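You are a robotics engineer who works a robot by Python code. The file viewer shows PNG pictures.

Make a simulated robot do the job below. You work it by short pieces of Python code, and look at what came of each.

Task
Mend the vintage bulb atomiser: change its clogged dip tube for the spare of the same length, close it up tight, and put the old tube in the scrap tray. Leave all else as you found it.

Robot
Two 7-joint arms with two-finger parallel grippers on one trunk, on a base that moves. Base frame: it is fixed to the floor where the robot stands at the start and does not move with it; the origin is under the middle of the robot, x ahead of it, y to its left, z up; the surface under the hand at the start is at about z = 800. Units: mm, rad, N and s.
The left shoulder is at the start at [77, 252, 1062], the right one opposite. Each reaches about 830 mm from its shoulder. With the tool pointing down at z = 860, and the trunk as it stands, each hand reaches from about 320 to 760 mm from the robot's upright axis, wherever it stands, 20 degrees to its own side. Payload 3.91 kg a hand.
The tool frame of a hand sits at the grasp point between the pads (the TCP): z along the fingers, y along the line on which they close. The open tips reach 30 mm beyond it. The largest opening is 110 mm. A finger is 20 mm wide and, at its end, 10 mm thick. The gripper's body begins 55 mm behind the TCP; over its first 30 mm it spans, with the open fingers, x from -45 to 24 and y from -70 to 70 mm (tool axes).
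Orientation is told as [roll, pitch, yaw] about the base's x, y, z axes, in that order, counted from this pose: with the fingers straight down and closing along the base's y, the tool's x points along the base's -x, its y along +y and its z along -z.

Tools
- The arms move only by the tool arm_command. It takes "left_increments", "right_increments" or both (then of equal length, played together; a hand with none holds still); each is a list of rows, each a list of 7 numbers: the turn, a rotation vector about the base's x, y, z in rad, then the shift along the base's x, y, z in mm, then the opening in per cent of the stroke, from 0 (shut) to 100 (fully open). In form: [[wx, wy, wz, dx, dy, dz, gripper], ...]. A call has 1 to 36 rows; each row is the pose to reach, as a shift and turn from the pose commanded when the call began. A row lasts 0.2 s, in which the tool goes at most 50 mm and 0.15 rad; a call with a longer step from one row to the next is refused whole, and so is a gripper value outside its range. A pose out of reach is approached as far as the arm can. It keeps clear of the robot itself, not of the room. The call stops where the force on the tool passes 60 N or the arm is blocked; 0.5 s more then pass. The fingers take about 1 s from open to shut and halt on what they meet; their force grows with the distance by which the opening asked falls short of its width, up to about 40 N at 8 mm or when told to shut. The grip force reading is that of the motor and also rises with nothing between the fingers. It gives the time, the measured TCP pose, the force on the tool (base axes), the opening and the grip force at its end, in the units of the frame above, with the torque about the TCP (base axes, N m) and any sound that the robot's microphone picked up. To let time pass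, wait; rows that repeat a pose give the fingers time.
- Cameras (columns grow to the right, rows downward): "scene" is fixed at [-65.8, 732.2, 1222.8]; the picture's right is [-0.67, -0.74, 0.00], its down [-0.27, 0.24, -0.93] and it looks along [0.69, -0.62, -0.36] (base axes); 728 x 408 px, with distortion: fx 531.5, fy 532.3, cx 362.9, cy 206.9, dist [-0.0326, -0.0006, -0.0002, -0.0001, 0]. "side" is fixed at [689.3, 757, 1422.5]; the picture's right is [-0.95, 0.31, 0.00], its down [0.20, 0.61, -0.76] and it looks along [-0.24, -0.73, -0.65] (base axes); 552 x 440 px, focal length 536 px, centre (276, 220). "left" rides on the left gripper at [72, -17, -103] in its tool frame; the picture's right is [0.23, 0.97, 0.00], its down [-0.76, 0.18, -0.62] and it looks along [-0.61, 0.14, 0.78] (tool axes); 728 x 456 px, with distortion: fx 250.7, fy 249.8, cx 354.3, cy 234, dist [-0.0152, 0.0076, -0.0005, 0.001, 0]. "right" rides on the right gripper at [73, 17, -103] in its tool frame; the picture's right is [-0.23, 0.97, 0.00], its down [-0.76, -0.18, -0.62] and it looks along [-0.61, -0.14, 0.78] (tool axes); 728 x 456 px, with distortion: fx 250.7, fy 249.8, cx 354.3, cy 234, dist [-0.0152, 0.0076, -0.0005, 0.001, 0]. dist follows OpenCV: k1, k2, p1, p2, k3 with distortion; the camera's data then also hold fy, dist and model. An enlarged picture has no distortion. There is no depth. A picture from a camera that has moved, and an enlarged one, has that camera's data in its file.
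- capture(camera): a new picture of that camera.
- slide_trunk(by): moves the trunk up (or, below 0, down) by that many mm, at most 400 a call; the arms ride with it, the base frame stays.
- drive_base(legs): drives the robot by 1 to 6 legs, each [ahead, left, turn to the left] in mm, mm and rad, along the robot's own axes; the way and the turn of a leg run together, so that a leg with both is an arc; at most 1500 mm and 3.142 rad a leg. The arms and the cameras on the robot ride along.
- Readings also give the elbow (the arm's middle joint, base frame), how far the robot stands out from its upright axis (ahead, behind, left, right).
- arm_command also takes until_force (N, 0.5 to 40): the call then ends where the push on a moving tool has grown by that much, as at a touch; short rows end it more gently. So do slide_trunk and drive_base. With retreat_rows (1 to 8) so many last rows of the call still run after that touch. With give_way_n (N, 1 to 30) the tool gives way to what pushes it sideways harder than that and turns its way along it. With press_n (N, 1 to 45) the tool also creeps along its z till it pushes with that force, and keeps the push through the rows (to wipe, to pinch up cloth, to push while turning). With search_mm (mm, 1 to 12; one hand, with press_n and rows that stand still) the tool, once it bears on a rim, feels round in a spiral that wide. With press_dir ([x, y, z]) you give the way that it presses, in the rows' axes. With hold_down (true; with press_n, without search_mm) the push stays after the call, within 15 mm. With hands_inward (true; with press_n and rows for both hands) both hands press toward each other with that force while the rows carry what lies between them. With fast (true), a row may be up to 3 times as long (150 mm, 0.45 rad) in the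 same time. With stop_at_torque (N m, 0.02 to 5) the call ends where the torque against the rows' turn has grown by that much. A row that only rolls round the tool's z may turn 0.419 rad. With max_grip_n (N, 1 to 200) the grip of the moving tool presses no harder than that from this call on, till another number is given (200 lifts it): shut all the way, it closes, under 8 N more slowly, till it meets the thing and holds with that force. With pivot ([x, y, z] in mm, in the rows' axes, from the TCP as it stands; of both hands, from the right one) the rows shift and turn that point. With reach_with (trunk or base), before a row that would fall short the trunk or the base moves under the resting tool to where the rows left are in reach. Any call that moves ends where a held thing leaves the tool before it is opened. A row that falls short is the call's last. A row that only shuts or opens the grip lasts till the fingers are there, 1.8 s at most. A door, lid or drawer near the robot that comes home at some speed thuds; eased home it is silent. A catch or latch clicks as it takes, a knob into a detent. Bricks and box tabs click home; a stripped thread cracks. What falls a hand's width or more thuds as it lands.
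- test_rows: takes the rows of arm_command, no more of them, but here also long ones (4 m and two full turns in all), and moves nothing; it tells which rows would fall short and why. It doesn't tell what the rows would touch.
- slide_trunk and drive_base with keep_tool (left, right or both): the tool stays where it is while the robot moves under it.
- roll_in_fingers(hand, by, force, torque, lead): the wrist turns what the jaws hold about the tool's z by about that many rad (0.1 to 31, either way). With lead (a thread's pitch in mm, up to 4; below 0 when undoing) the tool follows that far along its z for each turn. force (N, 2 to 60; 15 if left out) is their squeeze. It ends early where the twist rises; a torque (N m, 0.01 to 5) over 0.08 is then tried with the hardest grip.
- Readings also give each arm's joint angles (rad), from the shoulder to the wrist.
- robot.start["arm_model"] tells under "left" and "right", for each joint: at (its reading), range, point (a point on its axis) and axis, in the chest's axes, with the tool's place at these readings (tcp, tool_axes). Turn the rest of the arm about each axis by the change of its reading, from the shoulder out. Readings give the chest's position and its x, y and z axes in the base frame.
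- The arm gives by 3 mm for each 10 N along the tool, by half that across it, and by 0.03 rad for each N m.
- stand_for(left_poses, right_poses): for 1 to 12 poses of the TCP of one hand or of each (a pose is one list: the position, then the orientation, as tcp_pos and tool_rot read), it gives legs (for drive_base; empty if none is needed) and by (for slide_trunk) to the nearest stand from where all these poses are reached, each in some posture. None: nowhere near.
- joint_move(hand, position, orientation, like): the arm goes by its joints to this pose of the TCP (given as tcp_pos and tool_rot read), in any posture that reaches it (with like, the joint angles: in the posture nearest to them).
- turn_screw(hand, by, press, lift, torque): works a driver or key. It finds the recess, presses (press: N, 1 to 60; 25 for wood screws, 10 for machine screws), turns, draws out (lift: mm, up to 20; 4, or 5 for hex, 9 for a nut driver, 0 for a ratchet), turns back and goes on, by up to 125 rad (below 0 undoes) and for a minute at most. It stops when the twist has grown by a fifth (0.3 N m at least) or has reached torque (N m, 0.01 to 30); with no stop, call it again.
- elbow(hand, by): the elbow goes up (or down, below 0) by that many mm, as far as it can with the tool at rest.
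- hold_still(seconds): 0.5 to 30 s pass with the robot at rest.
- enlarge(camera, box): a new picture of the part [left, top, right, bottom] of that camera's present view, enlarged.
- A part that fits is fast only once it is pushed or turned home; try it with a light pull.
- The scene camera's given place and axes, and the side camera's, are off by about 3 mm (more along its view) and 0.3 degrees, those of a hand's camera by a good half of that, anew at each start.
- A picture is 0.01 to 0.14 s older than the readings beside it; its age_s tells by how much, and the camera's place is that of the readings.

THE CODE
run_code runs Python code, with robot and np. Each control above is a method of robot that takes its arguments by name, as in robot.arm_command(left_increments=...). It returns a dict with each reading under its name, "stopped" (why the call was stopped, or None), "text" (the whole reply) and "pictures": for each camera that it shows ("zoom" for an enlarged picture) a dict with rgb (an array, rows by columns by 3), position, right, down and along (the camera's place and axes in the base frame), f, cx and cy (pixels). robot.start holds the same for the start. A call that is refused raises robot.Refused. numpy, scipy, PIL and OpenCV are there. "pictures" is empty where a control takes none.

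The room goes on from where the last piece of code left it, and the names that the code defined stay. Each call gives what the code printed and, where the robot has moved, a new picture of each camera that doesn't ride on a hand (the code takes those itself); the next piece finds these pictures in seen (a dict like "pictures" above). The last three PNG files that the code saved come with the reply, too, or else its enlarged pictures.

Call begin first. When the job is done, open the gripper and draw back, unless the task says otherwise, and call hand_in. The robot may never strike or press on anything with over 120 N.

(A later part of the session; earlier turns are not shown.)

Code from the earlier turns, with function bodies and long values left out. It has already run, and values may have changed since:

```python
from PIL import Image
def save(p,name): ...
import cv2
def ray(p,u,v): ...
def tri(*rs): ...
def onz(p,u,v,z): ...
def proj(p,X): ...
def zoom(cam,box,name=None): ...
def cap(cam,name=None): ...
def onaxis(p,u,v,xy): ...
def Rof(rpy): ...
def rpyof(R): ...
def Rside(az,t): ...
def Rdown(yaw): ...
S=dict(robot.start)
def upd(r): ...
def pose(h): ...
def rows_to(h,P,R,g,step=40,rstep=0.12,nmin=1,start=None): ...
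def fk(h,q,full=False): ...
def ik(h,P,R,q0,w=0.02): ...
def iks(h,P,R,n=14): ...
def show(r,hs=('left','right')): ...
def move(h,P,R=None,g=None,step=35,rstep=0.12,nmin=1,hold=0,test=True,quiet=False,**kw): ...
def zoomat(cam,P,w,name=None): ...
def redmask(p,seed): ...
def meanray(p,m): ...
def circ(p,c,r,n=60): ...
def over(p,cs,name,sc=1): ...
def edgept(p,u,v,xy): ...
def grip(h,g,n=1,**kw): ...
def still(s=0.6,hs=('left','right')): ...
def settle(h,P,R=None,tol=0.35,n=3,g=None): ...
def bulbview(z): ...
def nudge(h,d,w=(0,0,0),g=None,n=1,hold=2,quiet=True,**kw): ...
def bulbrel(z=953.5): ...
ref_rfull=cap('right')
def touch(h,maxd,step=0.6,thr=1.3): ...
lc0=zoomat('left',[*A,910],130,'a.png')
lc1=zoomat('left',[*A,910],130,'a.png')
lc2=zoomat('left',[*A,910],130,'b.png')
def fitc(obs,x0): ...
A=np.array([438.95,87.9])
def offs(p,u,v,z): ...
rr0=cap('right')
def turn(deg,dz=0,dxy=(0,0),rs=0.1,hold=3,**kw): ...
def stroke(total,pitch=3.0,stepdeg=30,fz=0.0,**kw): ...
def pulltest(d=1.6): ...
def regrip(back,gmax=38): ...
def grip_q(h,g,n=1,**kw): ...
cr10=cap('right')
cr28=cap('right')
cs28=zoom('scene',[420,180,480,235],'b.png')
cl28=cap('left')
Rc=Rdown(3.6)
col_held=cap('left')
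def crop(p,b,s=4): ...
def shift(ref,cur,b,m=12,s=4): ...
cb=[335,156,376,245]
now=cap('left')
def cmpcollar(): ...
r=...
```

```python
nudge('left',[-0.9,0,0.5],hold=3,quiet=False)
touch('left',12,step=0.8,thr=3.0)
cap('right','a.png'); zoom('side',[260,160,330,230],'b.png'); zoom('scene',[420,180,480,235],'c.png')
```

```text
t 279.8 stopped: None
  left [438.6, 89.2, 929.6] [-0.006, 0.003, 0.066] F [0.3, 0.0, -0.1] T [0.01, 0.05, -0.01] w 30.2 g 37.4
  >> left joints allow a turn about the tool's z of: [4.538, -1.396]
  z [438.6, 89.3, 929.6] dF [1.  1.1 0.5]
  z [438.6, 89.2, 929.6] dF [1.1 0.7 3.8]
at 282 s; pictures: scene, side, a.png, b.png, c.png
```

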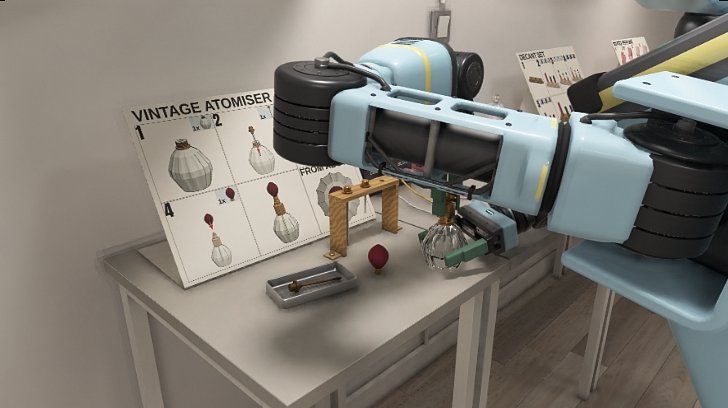

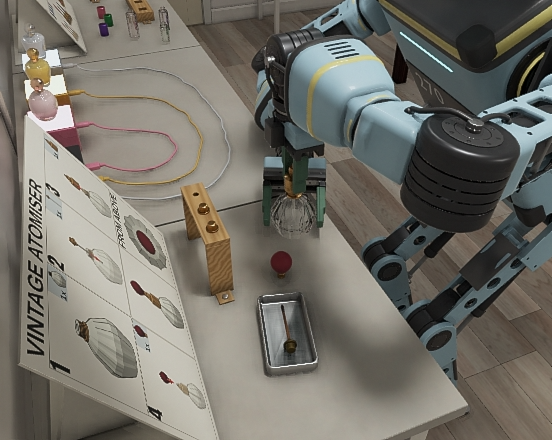

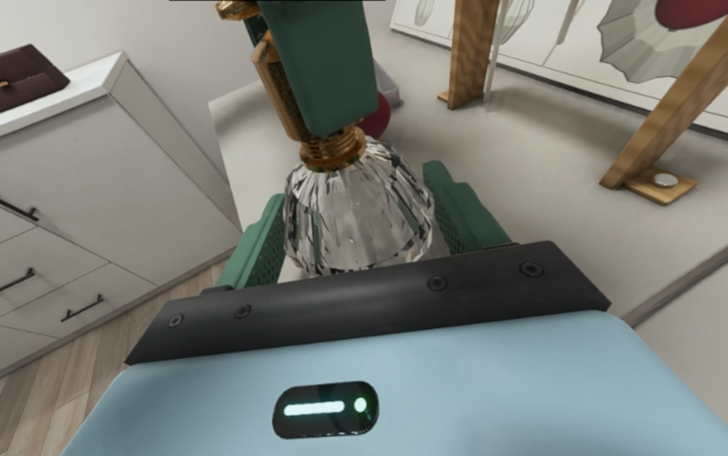

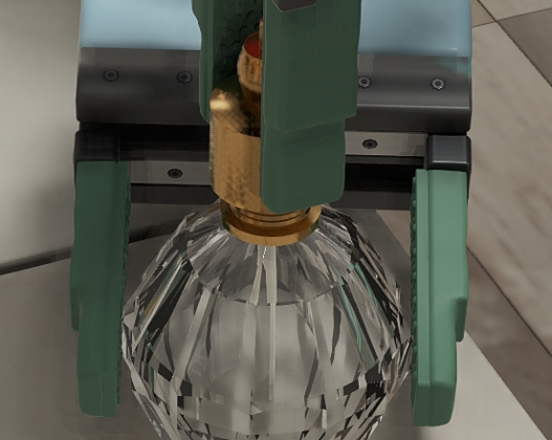

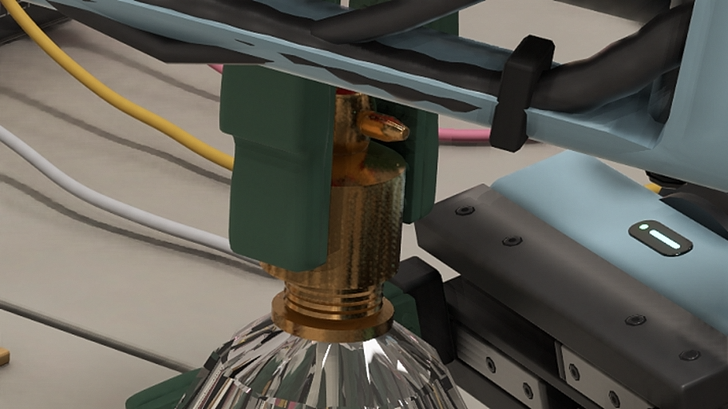

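```python
nudge('left',[-0.5,0,6.0],n=2,hold=3,quiet=False)
r_=cap('right'); print('at +10',shift(cr10,r_,[236,15,300,125],m=10),'neck',shift(cr10,r_,[298,140,368,172],m=6))
z1=zoom('right',[230,50,410,180],'a.png'); z2=zoomat('left',[*A,893],110,'b.png')
Image.fromarray(np.hstack([crop(cr10,[210,0,400,180],3),crop(r_,[210,0,400,180],3)])).save('c.png')
```

```text
t 283.3 stopped: None
  left [437.6, 88.6, 935.1] [-0.006, 0.003, 0.066] F [0.4, -0.4, -0.5] T [-0.02, 0.01, 0.0] w 30.2 g 37.3
  >> left joints allow a turn about the tool's z of: [4.538, -1.396]
at +10 (array([1.25, 0.  ]), 0.9933565258979797) neck (array([ 0. , -0.5]), 0.9859427213668823)
at 283 s; pictures: scene, side, a.png, b.png, c.png
```

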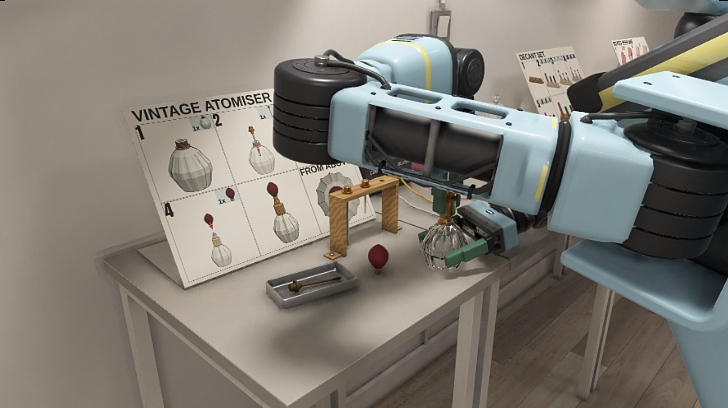

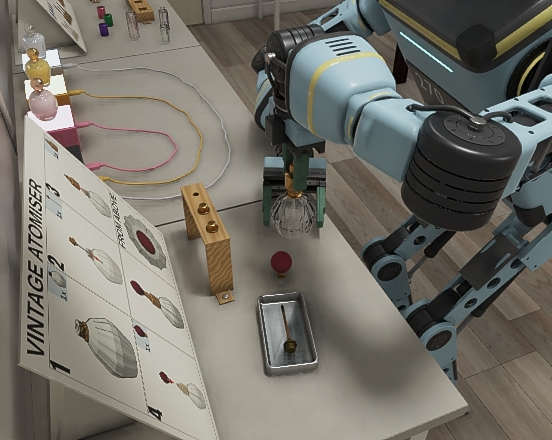

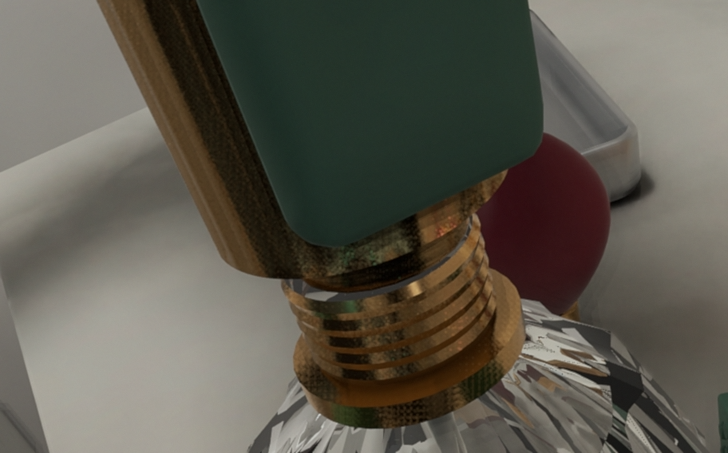

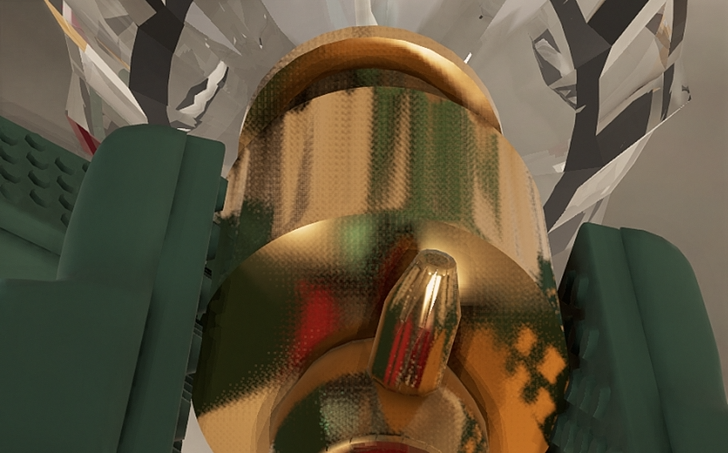

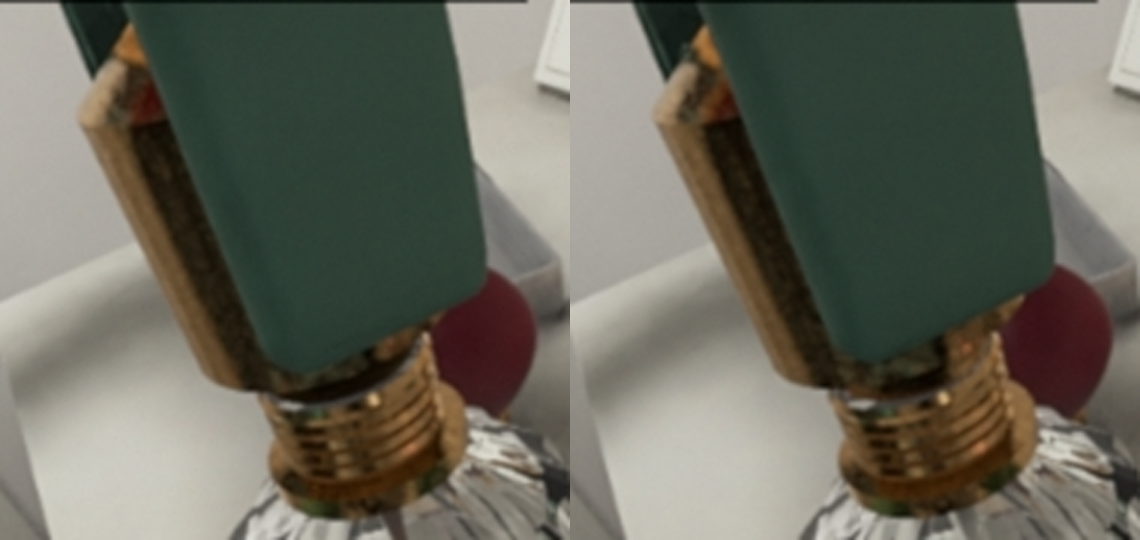

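```python
nudge('left',[-0.2,-0.5,-3.0],n=2,hold=3,quiet=False)
touch('left',14,step=0.9,thr=3.0)
cap('right','a.png'); zoom('side',[260,160,330,230],'b.png'); zoom('scene',[420,180,480,235],'c.png')
```

```text
t 284.4 stopped: None
  left [437.4, 87.9, 930.4] [-0.006, 0.003, 0.066] F [-0.1, -0.6, -0.4] T [-0.01, 0.04, -0.02] w 30.2 g 37.6
  >> left joints allow a turn about the tool's z of: [4.538, -1.396]
  z [437.2, 88.3, 929.1] dF [ 1.  -0.4 -0.5]
  z [437.2, 88.3, 929.1] dF [ 1.  -1.  -0.9]
  z [437.1, 88.3, 928.6] dF [1.4 0.  0.8]
  z [437.0, 88.3, 928.6] dF [0.3 0.2 4.5]
at 289 s; pictures: scene, side, a.png, b.png, c.png
```

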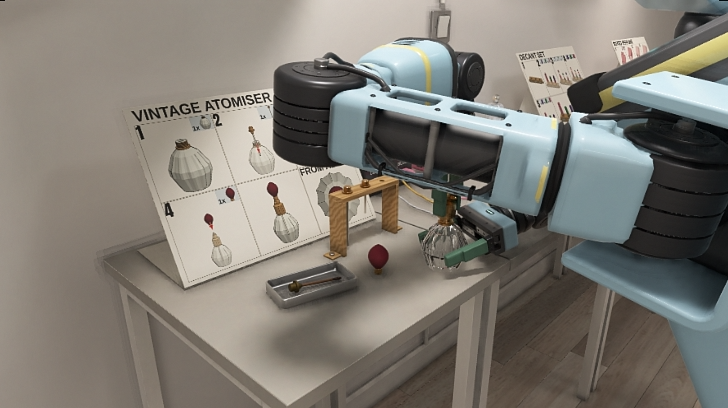

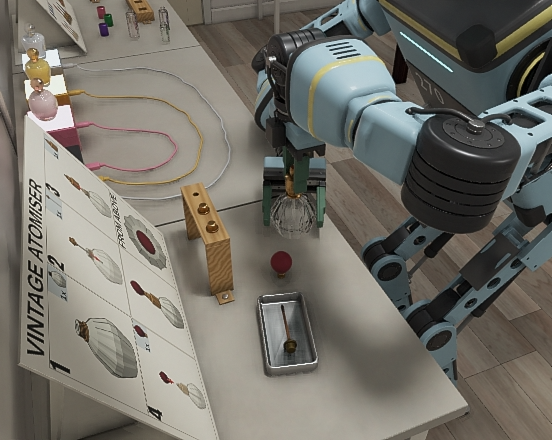

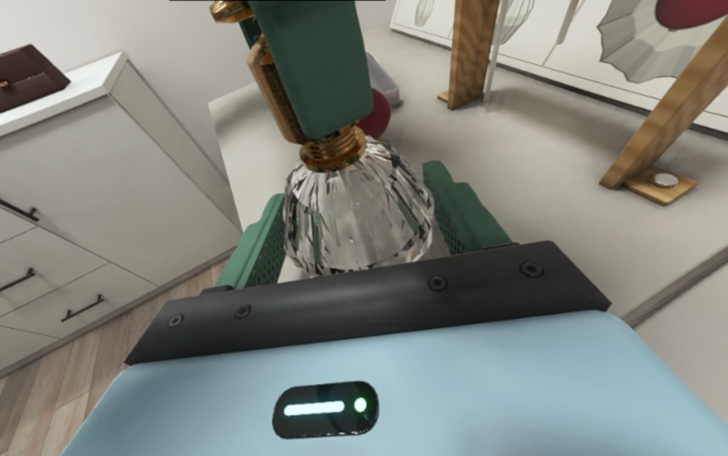

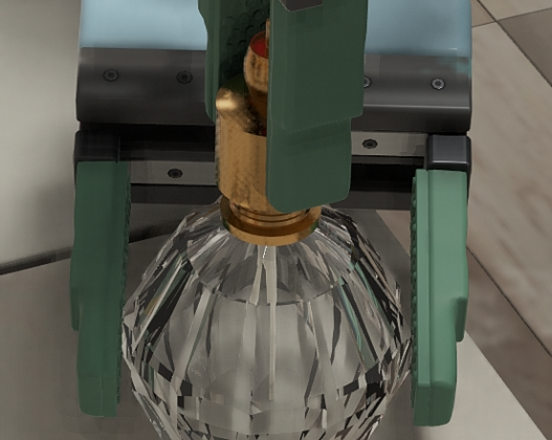

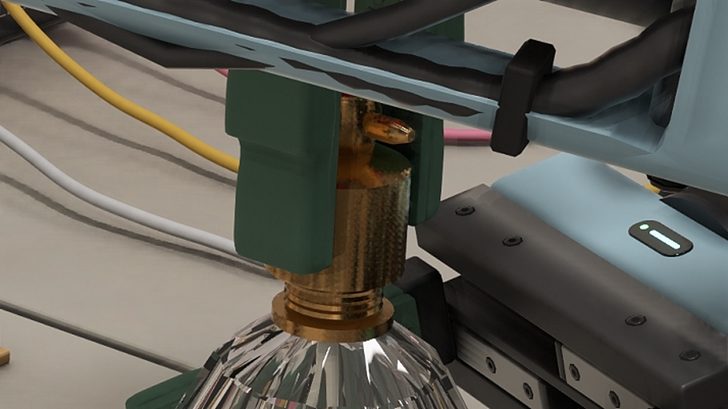

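```python
still(1.5,('left',))
for i in range(7):
    nudge('left',[0.35,-0.2,0],hold=3)
    print(S['left_tcp_pos'],S['left_contact_force'],S['left_wrist_torque'])
    if S['left_contact_force'][2]<1.0: break
cap('right','a.png'); zoom('side',[260,160,330,230],'b.png'); zoom('scene',[420,180,480,235],'c.png')
```

```text
t 290.1 stopped: None
  left [437.0, 88.3, 928.6] [-0.007, 0.001, 0.066] F [0.5, -0.2, 4.2] T [-0.04, -0.01, 0.0] w 30.2 g 37.8
[437.3, 87.4, 927.3] [-0.7, 0.1, 0.9] [0.01, 0.0, 0.0]
at 291 s; pictures: scene, side, a.png, b.png, c.png
```

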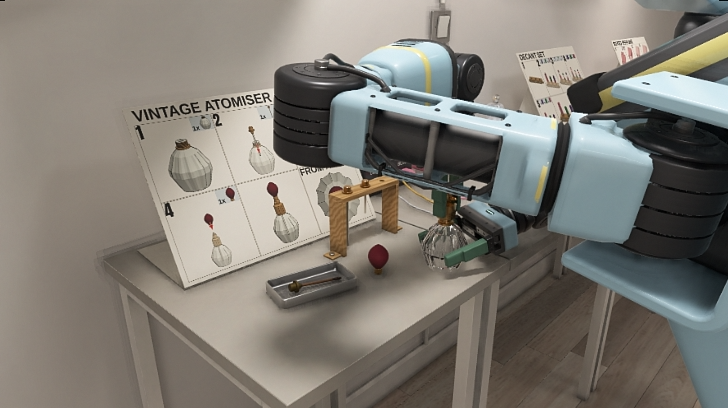

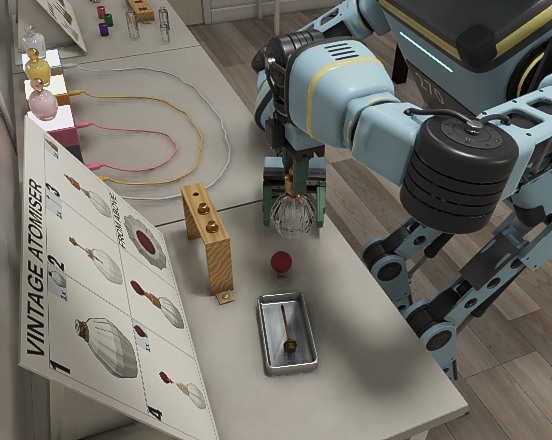

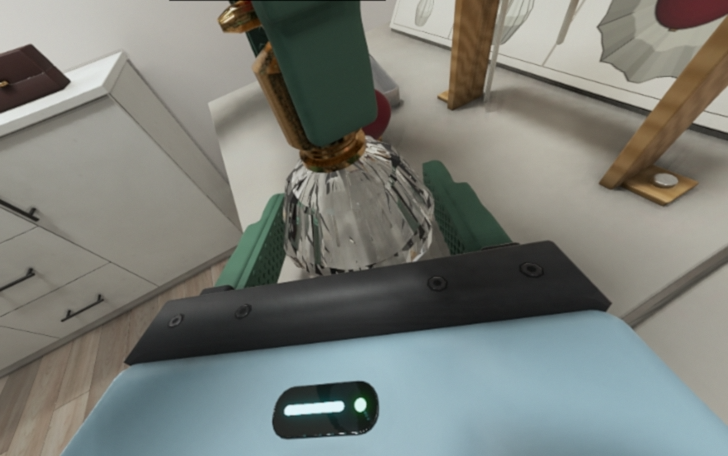

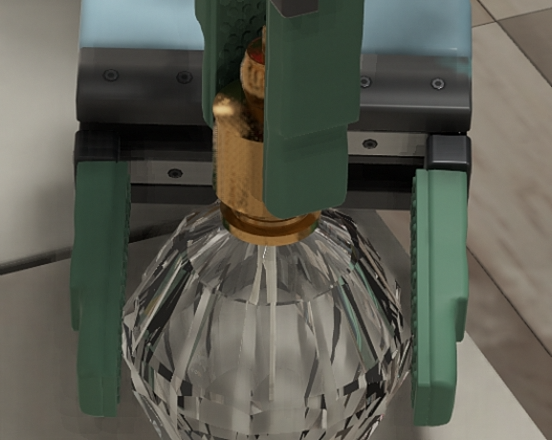

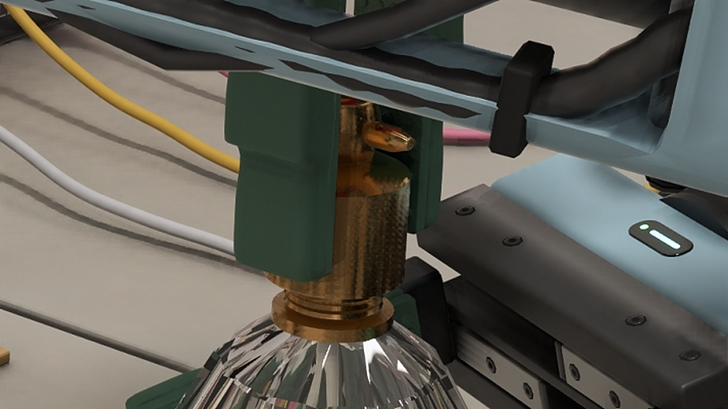

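```python
nudge('left',[0.3,0,0],hold=2)
touch('left',10,step=0.9,thr=3.5)
cap('right','a.png'); zoom('side',[260,160,330,230],'b.png')
```

```text
z [437.4, 87.3, 927.5] dF [ 0.8 -0.1  0. ]
  z [437.3, 88.4, 925.1] dF [-1.7 -1.  -0.7]
  z [436.8, 87.3, 924.8] dF [-0.6 -0.3 -0.3]
  z [437.8, 86.7, 924.1] dF [ 0.4 -0.5 -0.5]
  z [437.6, 88.7, 922.5] dF [-0.8 -1.8  0.7]
  z [437.5, 88.7, 922.5] dF [-1.  -2.3  2.3]
  z [437.5, 88.8, 922.5] dF [-0.3 -0.9  3.9]
at 299 s; pictures: scene, side, a.png, b.png
```

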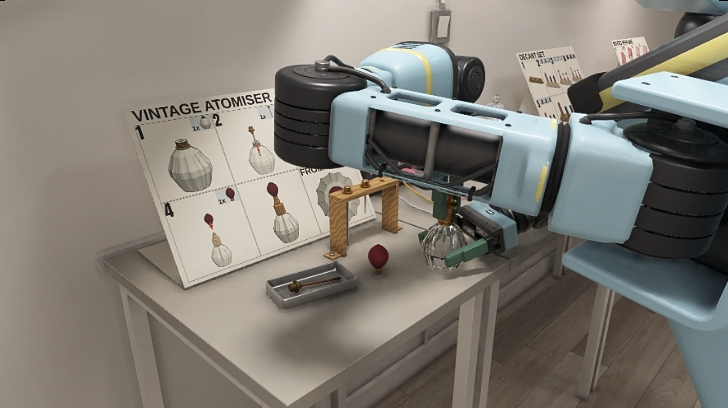

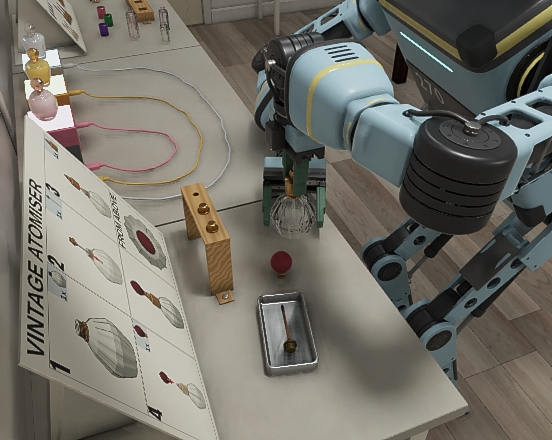

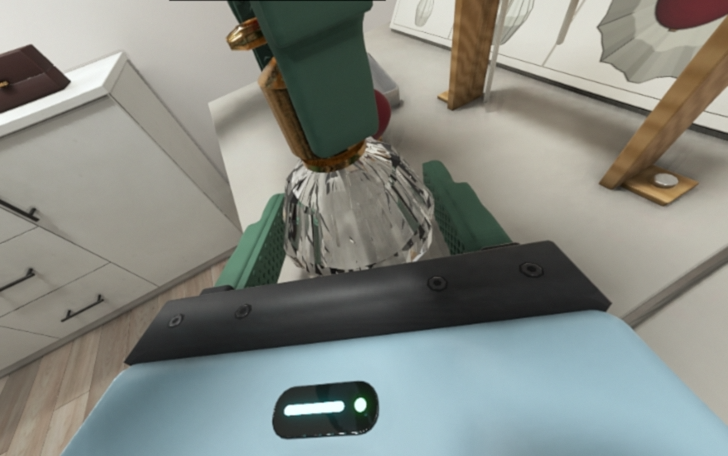

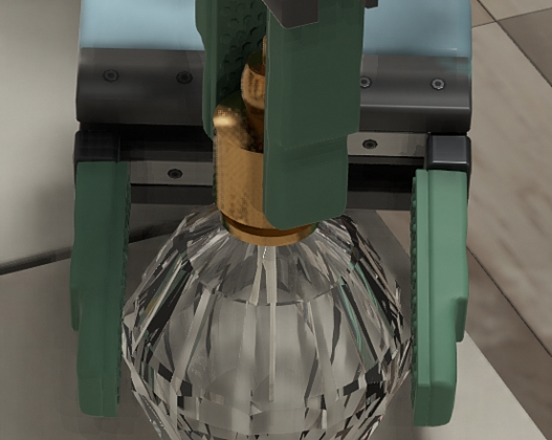

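```python
r=stroke(-180,pitch=2.4,fz=3.0,stop_at_torque=0.2)
if not r['stopped']:
    fz=S['left_contact_force'][2]; f=pulltest(0.3*fz+1.8)
cap('right','a.png'); zoom('side',[260,160,330,230],'b.png')
```

```text
yaw -26.1 [437.5, 89.0, 922.4] F [-0.7, -0.1, 3.9] T [0.06, 0.05, 0.05] w 30.2 | R F [1.3, 0.5, 4.5] T [0.04, 0.0, -0.03] []
yaw -56.1 [437.5, 89.1, 922.2] F [0.3, -0.2, 5.5] T [0.02, 0.03, 0.03] w 30.2 | R F [1.5, 0.9, 5.8] T [0.03, 0.01, -0.03] []
yaw -86.4 [437.8, 89.1, 922.0] F [0.3, 0.0, 2.3] T [0.04, 0.03, 0.02] w 30.2 | R F [0.3, -0.1, 5.1] T [-0.01, 0.0, -0.05] []
yaw -116.4 [438.3, 87.2, 922.2] F [1.3, 1.0, 2.7] T [-0.01, 0.01, 0.06] w 30.2 | R F [0.6, -0.4, 4.8] T [0.03, -0.01, -0.04] []
yaw -146.4 [438.4, 87.0, 922.0] F [0.1, -0.6, 4.1] T [0.04, 0.04, 0.02] w 30.2 | R F [1.3, 0.1, 4.5] T [0.02, -0.07, -0.06] []
yaw -176.6 [438.5, 86.8, 921.8] F [1.1, 0.7, 3.1] T [0.04, 0.07, 0.01] w 30.2 | R F [0.5, 0.6, 4.4] T [-0.01, -0.03, -0.05] []
pull -2.8 [438.5, 86.8, 921.8]
at 309 s; pictures: scene, side, a.png, b.png
```

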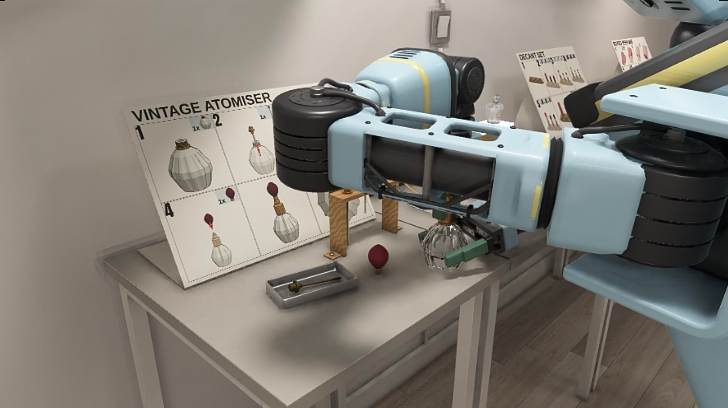

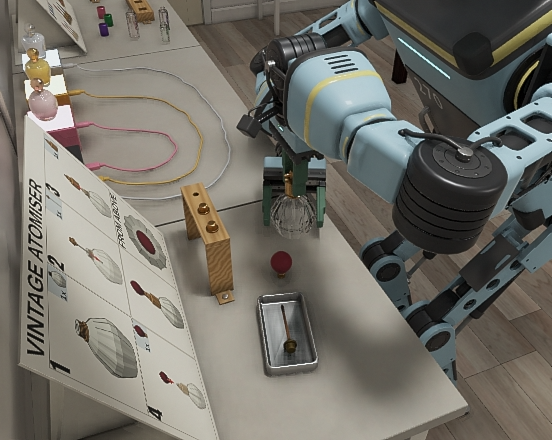

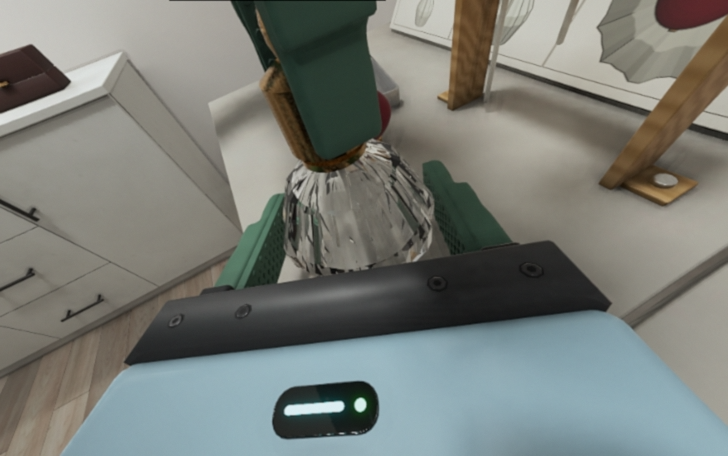

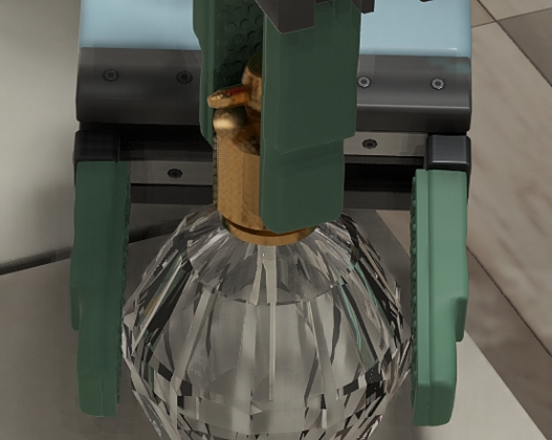

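```python
nudge('left',[0,0,-1.2],hold=2)
for k in range(2):
    regrip(180)
    r=stroke(-180,pitch=2.4,fz=1.5,stop_at_torque=0.2)
    if r['stopped']: break
cap('right','a.png'); zoom('side',[260,160,330,230],'b.png')
```

```text
regripped yaw 3.6 [438.0, 89.2, 921.4] [-0.2, -0.8, -1.1] 29.9
yaw -26.5 [438.0, 89.2, 921.2] F [0.1, -0.5, 1.3] T [0.02, 0.01, 0.02] w 29.9 | R F [0.3, -1.5, 4.2] T [0.04, 0.0, -0.02] []
yaw -56.3 [438.0, 89.2, 921.1] F [0.5, 0.5, 0.2] T [0.04, -0.01, -0.04] w 29.9 | R F [1.0, -0.7, 4.1] T [0.01, -0.04, 0.0] []
yaw -86.6 [438.1, 89.1, 920.9] F [-2.1, -1.5, 1.0] T [-0.03, 0.08, -0.03] w 29.9 | R F [0.9, -0.1, 3.4] T [-0.02, -0.01, -0.01] []
yaw -116.6 [438.0, 87.5, 920.5] F [0.1, 1.2, -1.2] T [0.0, -0.03, 0.0] w 29.9 | R F [0.9, 0.1, 4.5] T [0.04, -0.01, -0.02] []
yaw -146.6 [437.9, 87.5, 920.3] F [-0.1, 0.0, 2.3] T [0.03, 0.01, -0.02] w 29.9 | R F [0.4, -0.8, 3.8] T [0.04, -0.02, -0.09] []
yaw -176.2 [437.9, 87.5, 920.2] F [1.2, 1.6, 3.0] T [-0.01, 0.01, 0.03] w 29.9 | R F [1.0, -1.2, 3.2] T [0.07, -0.01, 0.0] []
regripped yaw 3.8 [438.3, 87.7, 919.7] [0.0, 0.2, -0.1] 29.9
yaw -26.6 [438.3, 87.5, 919.6] F [-0.1, -0.6, 0.4] T [-0.03, -0.04, -0.04] w 29.9 | R F [0.7, 0.3, -0.5] T [0.04, -0.04, -0.02] []
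yaw -56.6 [438.2, 87.1, 918.7] F [-0.2, -0.4, 0.2] T [-0.03, -0.01, 0.03] w 29.9 | R F [-0.2, 0.6, 0.9] T [0.05, -0.01, -0.03] []
yaw -86.5 [438.3, 86.9, 918.5] F [0.8, -0.9, 0.1] T [0.01, -0.01, 0.0] w 29.9 | R F [1.4, -0.4, 0.8] T [0.01, -0.03, -0.02] []
yaw -116.6 [437.9, 87.2, 918.3] F [-1.3, -0.3, 2.5] T [-0.02, 0.0, 0.02] w 29.9 | R F [0.4, 0.5, 0.8] T [0.04, -0.01, -0.08] []
yaw -146.4 [436.7, 87.5, 918.6] F [0.6, -0.2, 2.9] T [0.03, 0.01, 0.01] w 29.9 | R F [0.7, 1.0, 0.2] T [0.04, 0.03, -0.04] []
yaw -176.6 [437.0, 87.5, 918.3] F [-0.8, -0.1, 0.1] T [-0.02, 0.05, -0.02] w 29.9 | R F [0.7, -0.8, 0.5] T [0.03, 0.01, -0.02] []
at 341 s; pictures: scene, side, a.png, b.png
```

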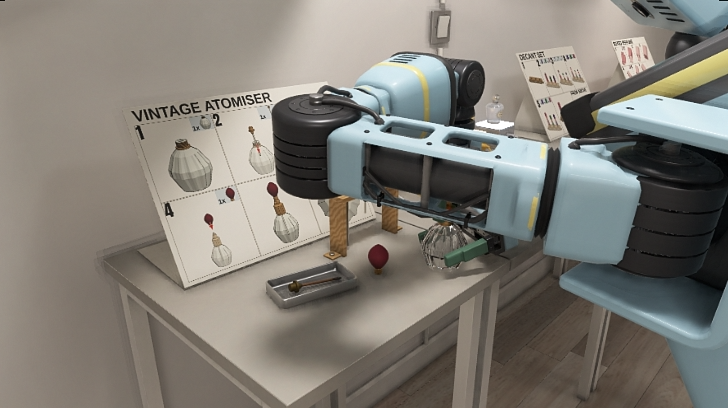

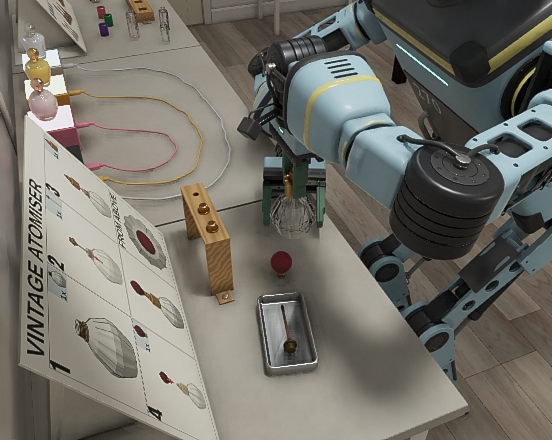

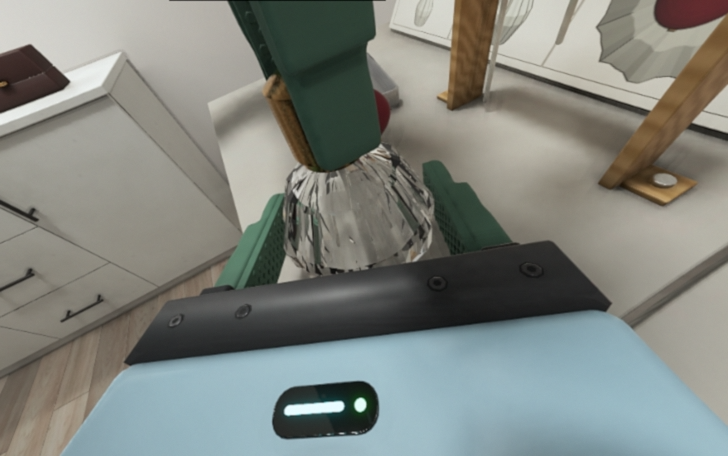

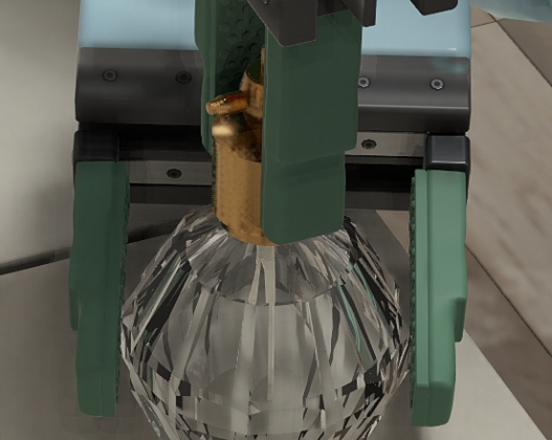

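```python
regrip(180)
r=stroke(-140,pitch=2.4,fz=1.5,stop_at_torque=0.15)
for i in range(12):
    r=turn(-5,-0.03,rs=0.045,hold=5,stop_at_torque=0.25)
    if r['stopped'] or S['left_wrist_torque'][2]>0.25: break
still(1.5)
now=cap('right'); Image.fromarray(np.hstack([crop(rr0,[210,0,450,280],2),crop(now,[210,0,450,280],2)])).save('a.png')
```

```text
regripped yaw 3.6 [439.4, 87.0, 917.7] [0.1, -0.1, 1.7] 30.0
yaw -24.4 [439.3, 86.8, 917.6] F [-0.5, -0.8, -0.3] T [0.01, 0.03, 0.01] w 30.0 | R F [-0.1, -0.5, 0.0] T [-0.02, 0.0, 0.0] []
yaw -52.5 [438.3, 86.5, 918.5] F [1.1, -1.3, -0.7] T [-0.06, 0.05, 0.0] w 30.0 | R F [-0.6, 0.8, 2.4] T [-0.02, -0.1, 0.02] []
yaw -80.3 [438.0, 86.3, 915.6] F [-0.5, -0.5, 0.1] T [0.01, 0.06, 0.06] w 30.0 | R F [0.8, 0.0, 3.0] T [-0.02, -0.02, 0.0] []
yaw -108.2 [437.7, 86.4, 915.3] F [0.0, -0.7, -1.1] T [-0.08, 0.05, 0.03] w 30.0 | R F [0.3, 0.4, 1.7] T [0.01, 0.02, -0.02] []
yaw -136.4 [437.6, 86.3, 915.1] F [-1.5, 0.7, 0.2] T [-0.01, -0.02, 0.04] w 30.0 | R F [1.3, -0.5, 1.7] T [0.09, -0.04, -0.01] []
yaw -141.2 [437.5, 86.4, 915.1] F [-0.9, 0.7, 0.1] T [-0.03, 0.0, 0.0] w 30.0 | R F [1.1, 0.3, 2.0] T [0.05, 0.01, -0.08] []
yaw -146.3 [437.5, 86.5, 915.1] F [-1.5, 0.4, -0.1] T [-0.03, -0.01, 0.04] w 30.0 | R F [1.3, -0.1, 1.5] T [0.03, 0.02, -0.05] []
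yaw -151.3 [438.7, 87.7, 914.9] F [-1.1, 0.4, -0.3] T [0.02, 0.01, 0.04] w 30.0 | R F [2.7, 0.3, 1.7] T [0.03, -0.02, -0.07] []
yaw -156.1 [438.7, 87.8, 914.9] F [-0.3, 0.5, -0.5] T [0.02, -0.04, 0.08] w 30.0 | R F [0.8, -0.1, 1.9] T [0.04, -0.01, -0.1] []
yaw -161.3 [438.7, 87.9, 915.1] F [-0.4, 1.0, 0.2] T [-0.03, 0.01, 0.19] w 30.0 | R F [1.2, -0.5, 1.7] T [0.04, 0.04, -0.17] []
yaw -166.0 [438.8, 87.9, 915.0] F [-0.4, 0.6, -0.4] T [-0.09, -0.01, 0.2] w 30.0 | R F [0.3, -0.4, 1.7] T [0.04, 0.03, -0.22] []
yaw -171.1 [438.7, 87.4, 914.8] F [0.4, 0.3, 0.9] T [-0.02, 0.05, 0.22] w 30.0 | R F [0.0, -0.5, 1.0] T [0.04, -0.01, -0.25] []
yaw -175.8 [438.8, 87.6, 914.8] F [-1.2, 0.7, -0.1] T [0.03, 0.01, 0.23] w 30.0 | R F [0.1, 0.0, 1.5] T [0.01, 0.04, -0.2] []
yaw 178.9 [438.5, 87.4, 914.9] F [1.1, 1.7, 0.1] T [-0.02, 0.0, 0.24] w 29.8 | R F [-0.8, -2.0, 1.1] T [0.11, -0.01, -0.22] []
yaw 173.7 [436.9, 87.3, 915.9] F [0.3, 2.0, 0.3] T [0.04, -0.01, 0.12] w 29.6 | R F [0.0, -1.5, 1.3] T [0.12, 0.0, -0.13] []
t 372.0 stopped: stopped in row 4 (left hand): the torque grew by the amount asked; the commanded pose is now the measured one
  left [437.3, 87.9, 915.9] [0.0, 0.001, 2.957] F [-0.7, 1.8, 0.3] T [-0.03, -0.03, 0.05] w 29.2 g 35.3
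  >> left joints allow a turn about the tool's z of: [1.047, -4.887] | stopped in row 4 (left hand): the torque grew by the amount asked; the commanded pose is now the measured one
yaw 169.4 [437.3, 87.9, 915.9] F [-0.7, 1.8, 0.3] T [-0.03, -0.03, 0.05] w 29.2 | R F [0.9, -1.3, -0.3] T [0.02, -0.02, -0.03] []
t 373.5 stopped: None
  left [437.3, 87.9, 915.9] [0.0, 0.001, 2.957] F [0.1, 0.1, -0.2] T [-0.04, 0.01, 0.01] w 29.2 g 35.4
  right [435.8, 80.9, 840.1] [0.015, 1.326, -1.925] F [0.1, 0.5, -0.5] T [-0.04, -0.06, -0.01] w 79.3 g 31.1
at 374 s; pictures: scene, side, a.png
```

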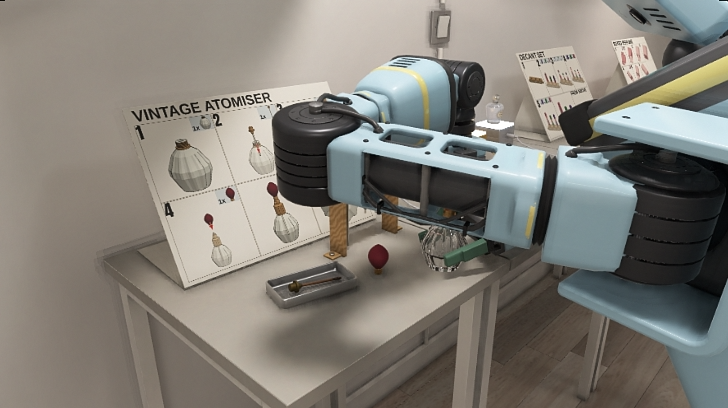

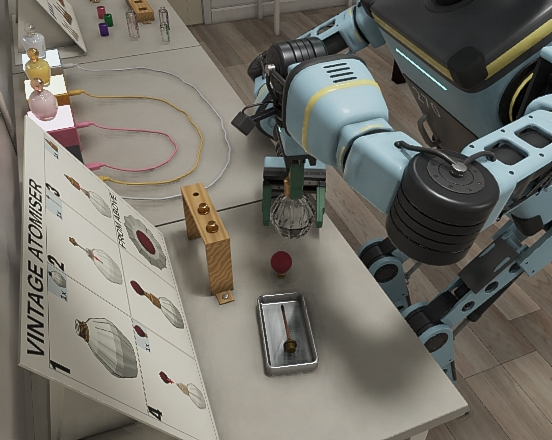

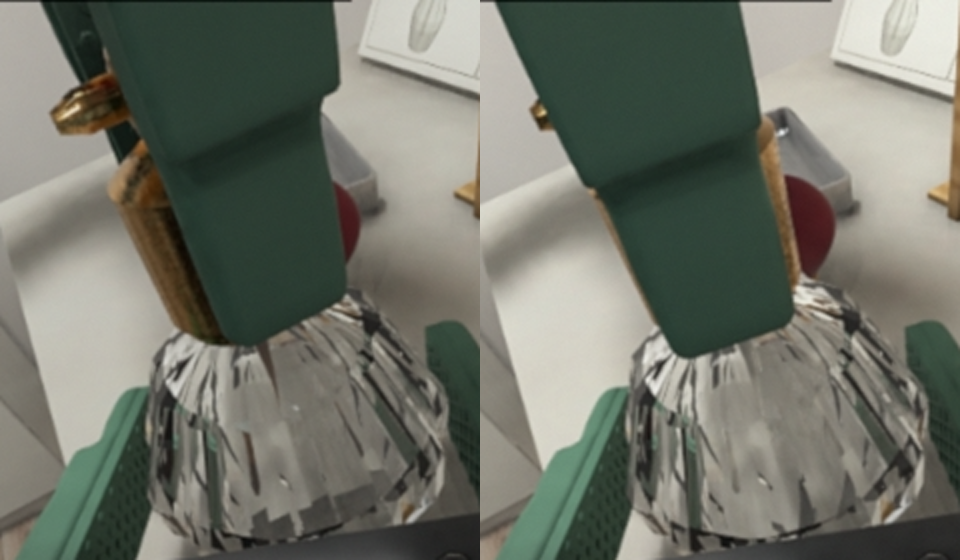

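```python
grip('left',45,2)
move('left',[*A,980],Rdown(-178),step=12,hold=2)
lc2b=zoomat('left',[*A,910],130); Image.fromarray(np.vstack([lc2['rgb'],lc2b['rgb']])).save('a.png')
now=cap('right'); Image.fromarray(np.hstack([crop(ref_rfull,[210,0,450,280],3),crop(now,[210,0,450,280],3)])).save('b.png')
zoom('scene',[415,165,505,230],'c.png')
```

```text
t 374.9 stopped: None
  left [437.6, 87.7, 914.3] [0.0, 0.001, 2.957] F [0.9, 0.8, -0.9] T [-0.06, 0.0, 0.01] w 49.6 g 0.0
  >> left joints allow a turn about the tool's z of: [1.047, -4.887]
t 376.6 stopped: None
  left [438.2, 88.1, 981.1] [0.001, 0.0, -3.107] F [-0.4, -0.2, 0.3] T [-0.02, 0.0, 0.03] w 49.6 g 0.1
  >> left joints allow a turn about the tool's z of: [1.396, -4.887]
at 377 s; pictures: scene, side, a.png, b.png, c.png
```

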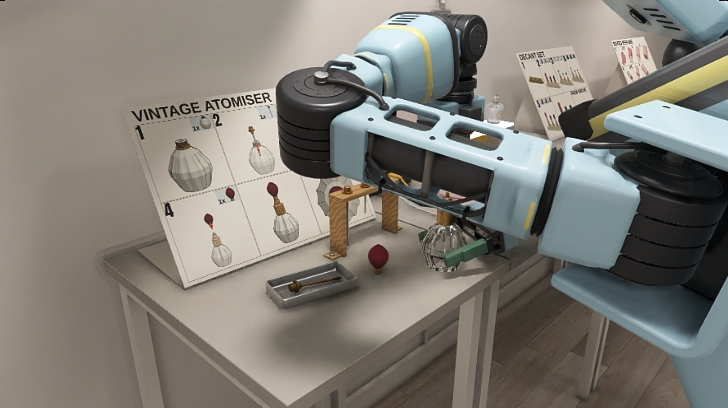

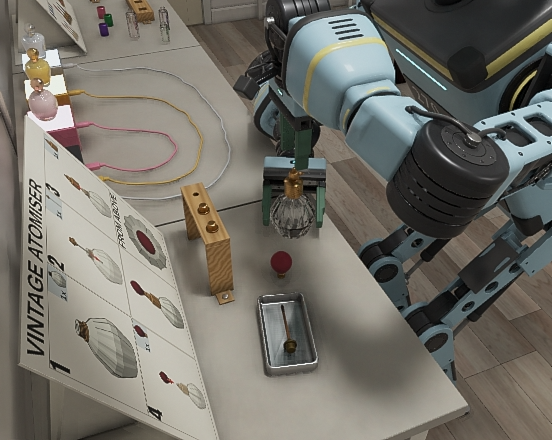

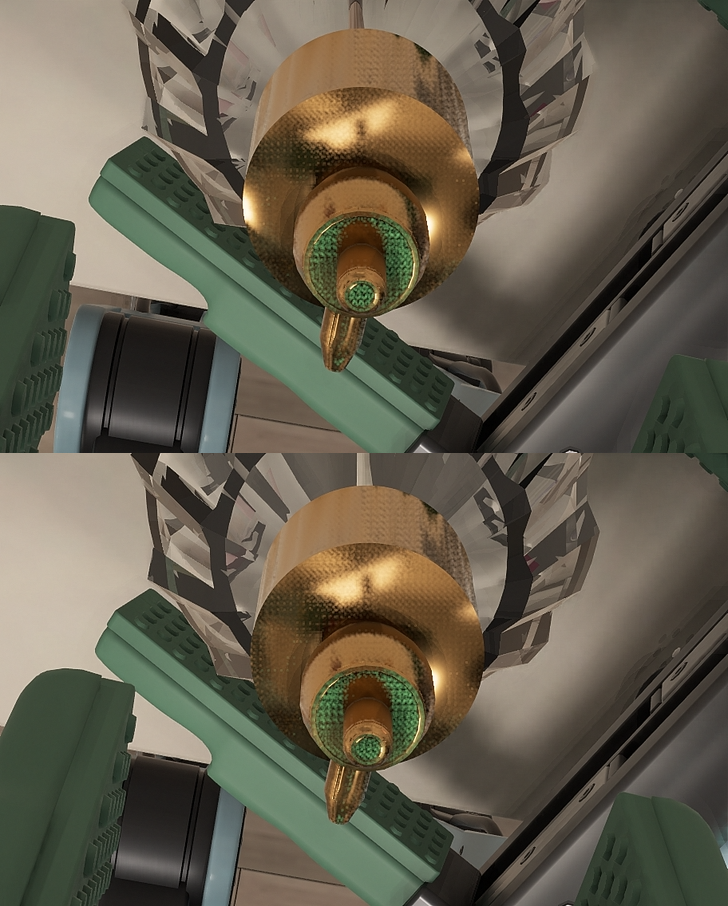

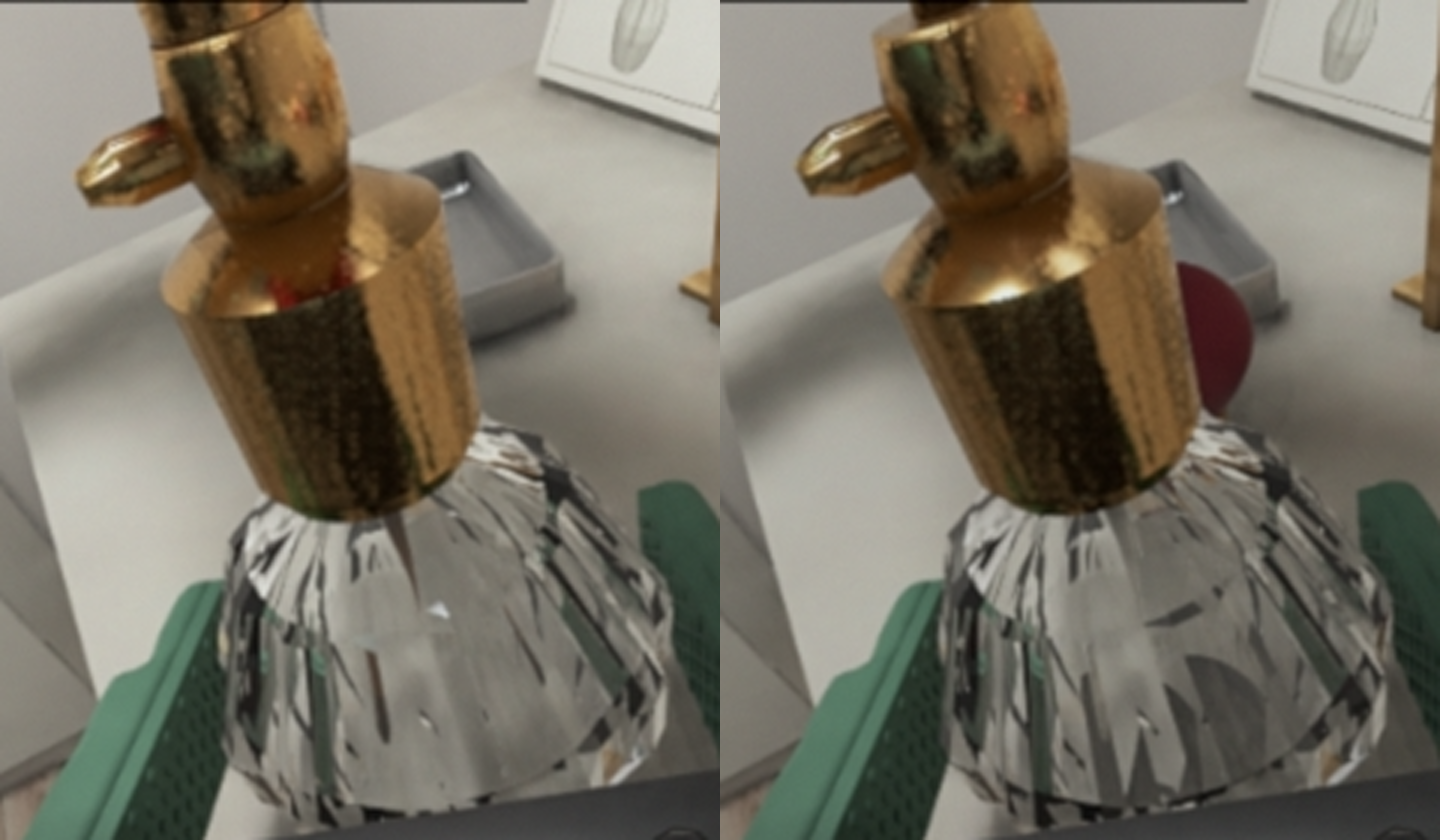

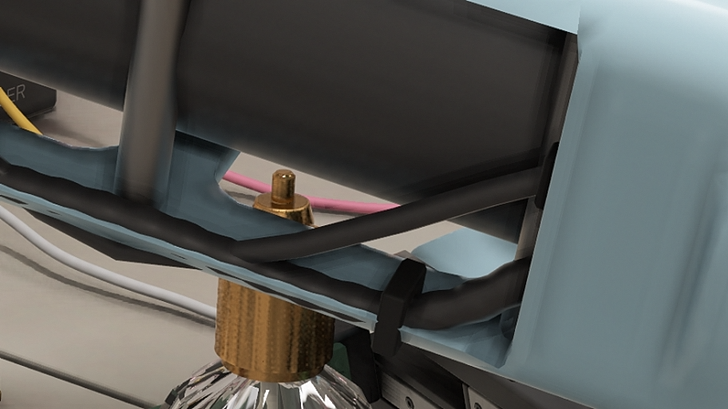

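```python
move('left',[*A,980],Rdown(-90),hold=2,quiet=True)
lc1b=zoomat('left',[*A,910],130)
move('left',[*A,980],Rdown(0),hold=2)
lc0b=zoomat('left',[*A,910],130)
Image.fromarray(np.vstack([lc0['rgb'],lc0b['rgb']])).save('a.png'); Image.fromarray(np.vstack([lc1['rgb'],lc1b['rgb']])).save('b.png')
```

```text
t 383.0 stopped: None
  left [439.2, 89.0, 979.9] [0.0, -0.003, 0.002] F [0.1, -0.2, 0.2] T [0.03, 0.0, -0.02] w 49.6 g 0.1
  >> left joints allow a turn about the tool's z of: [4.363, -1.745]
at 383 s; pictures: scene, side, a.png, b.png
```

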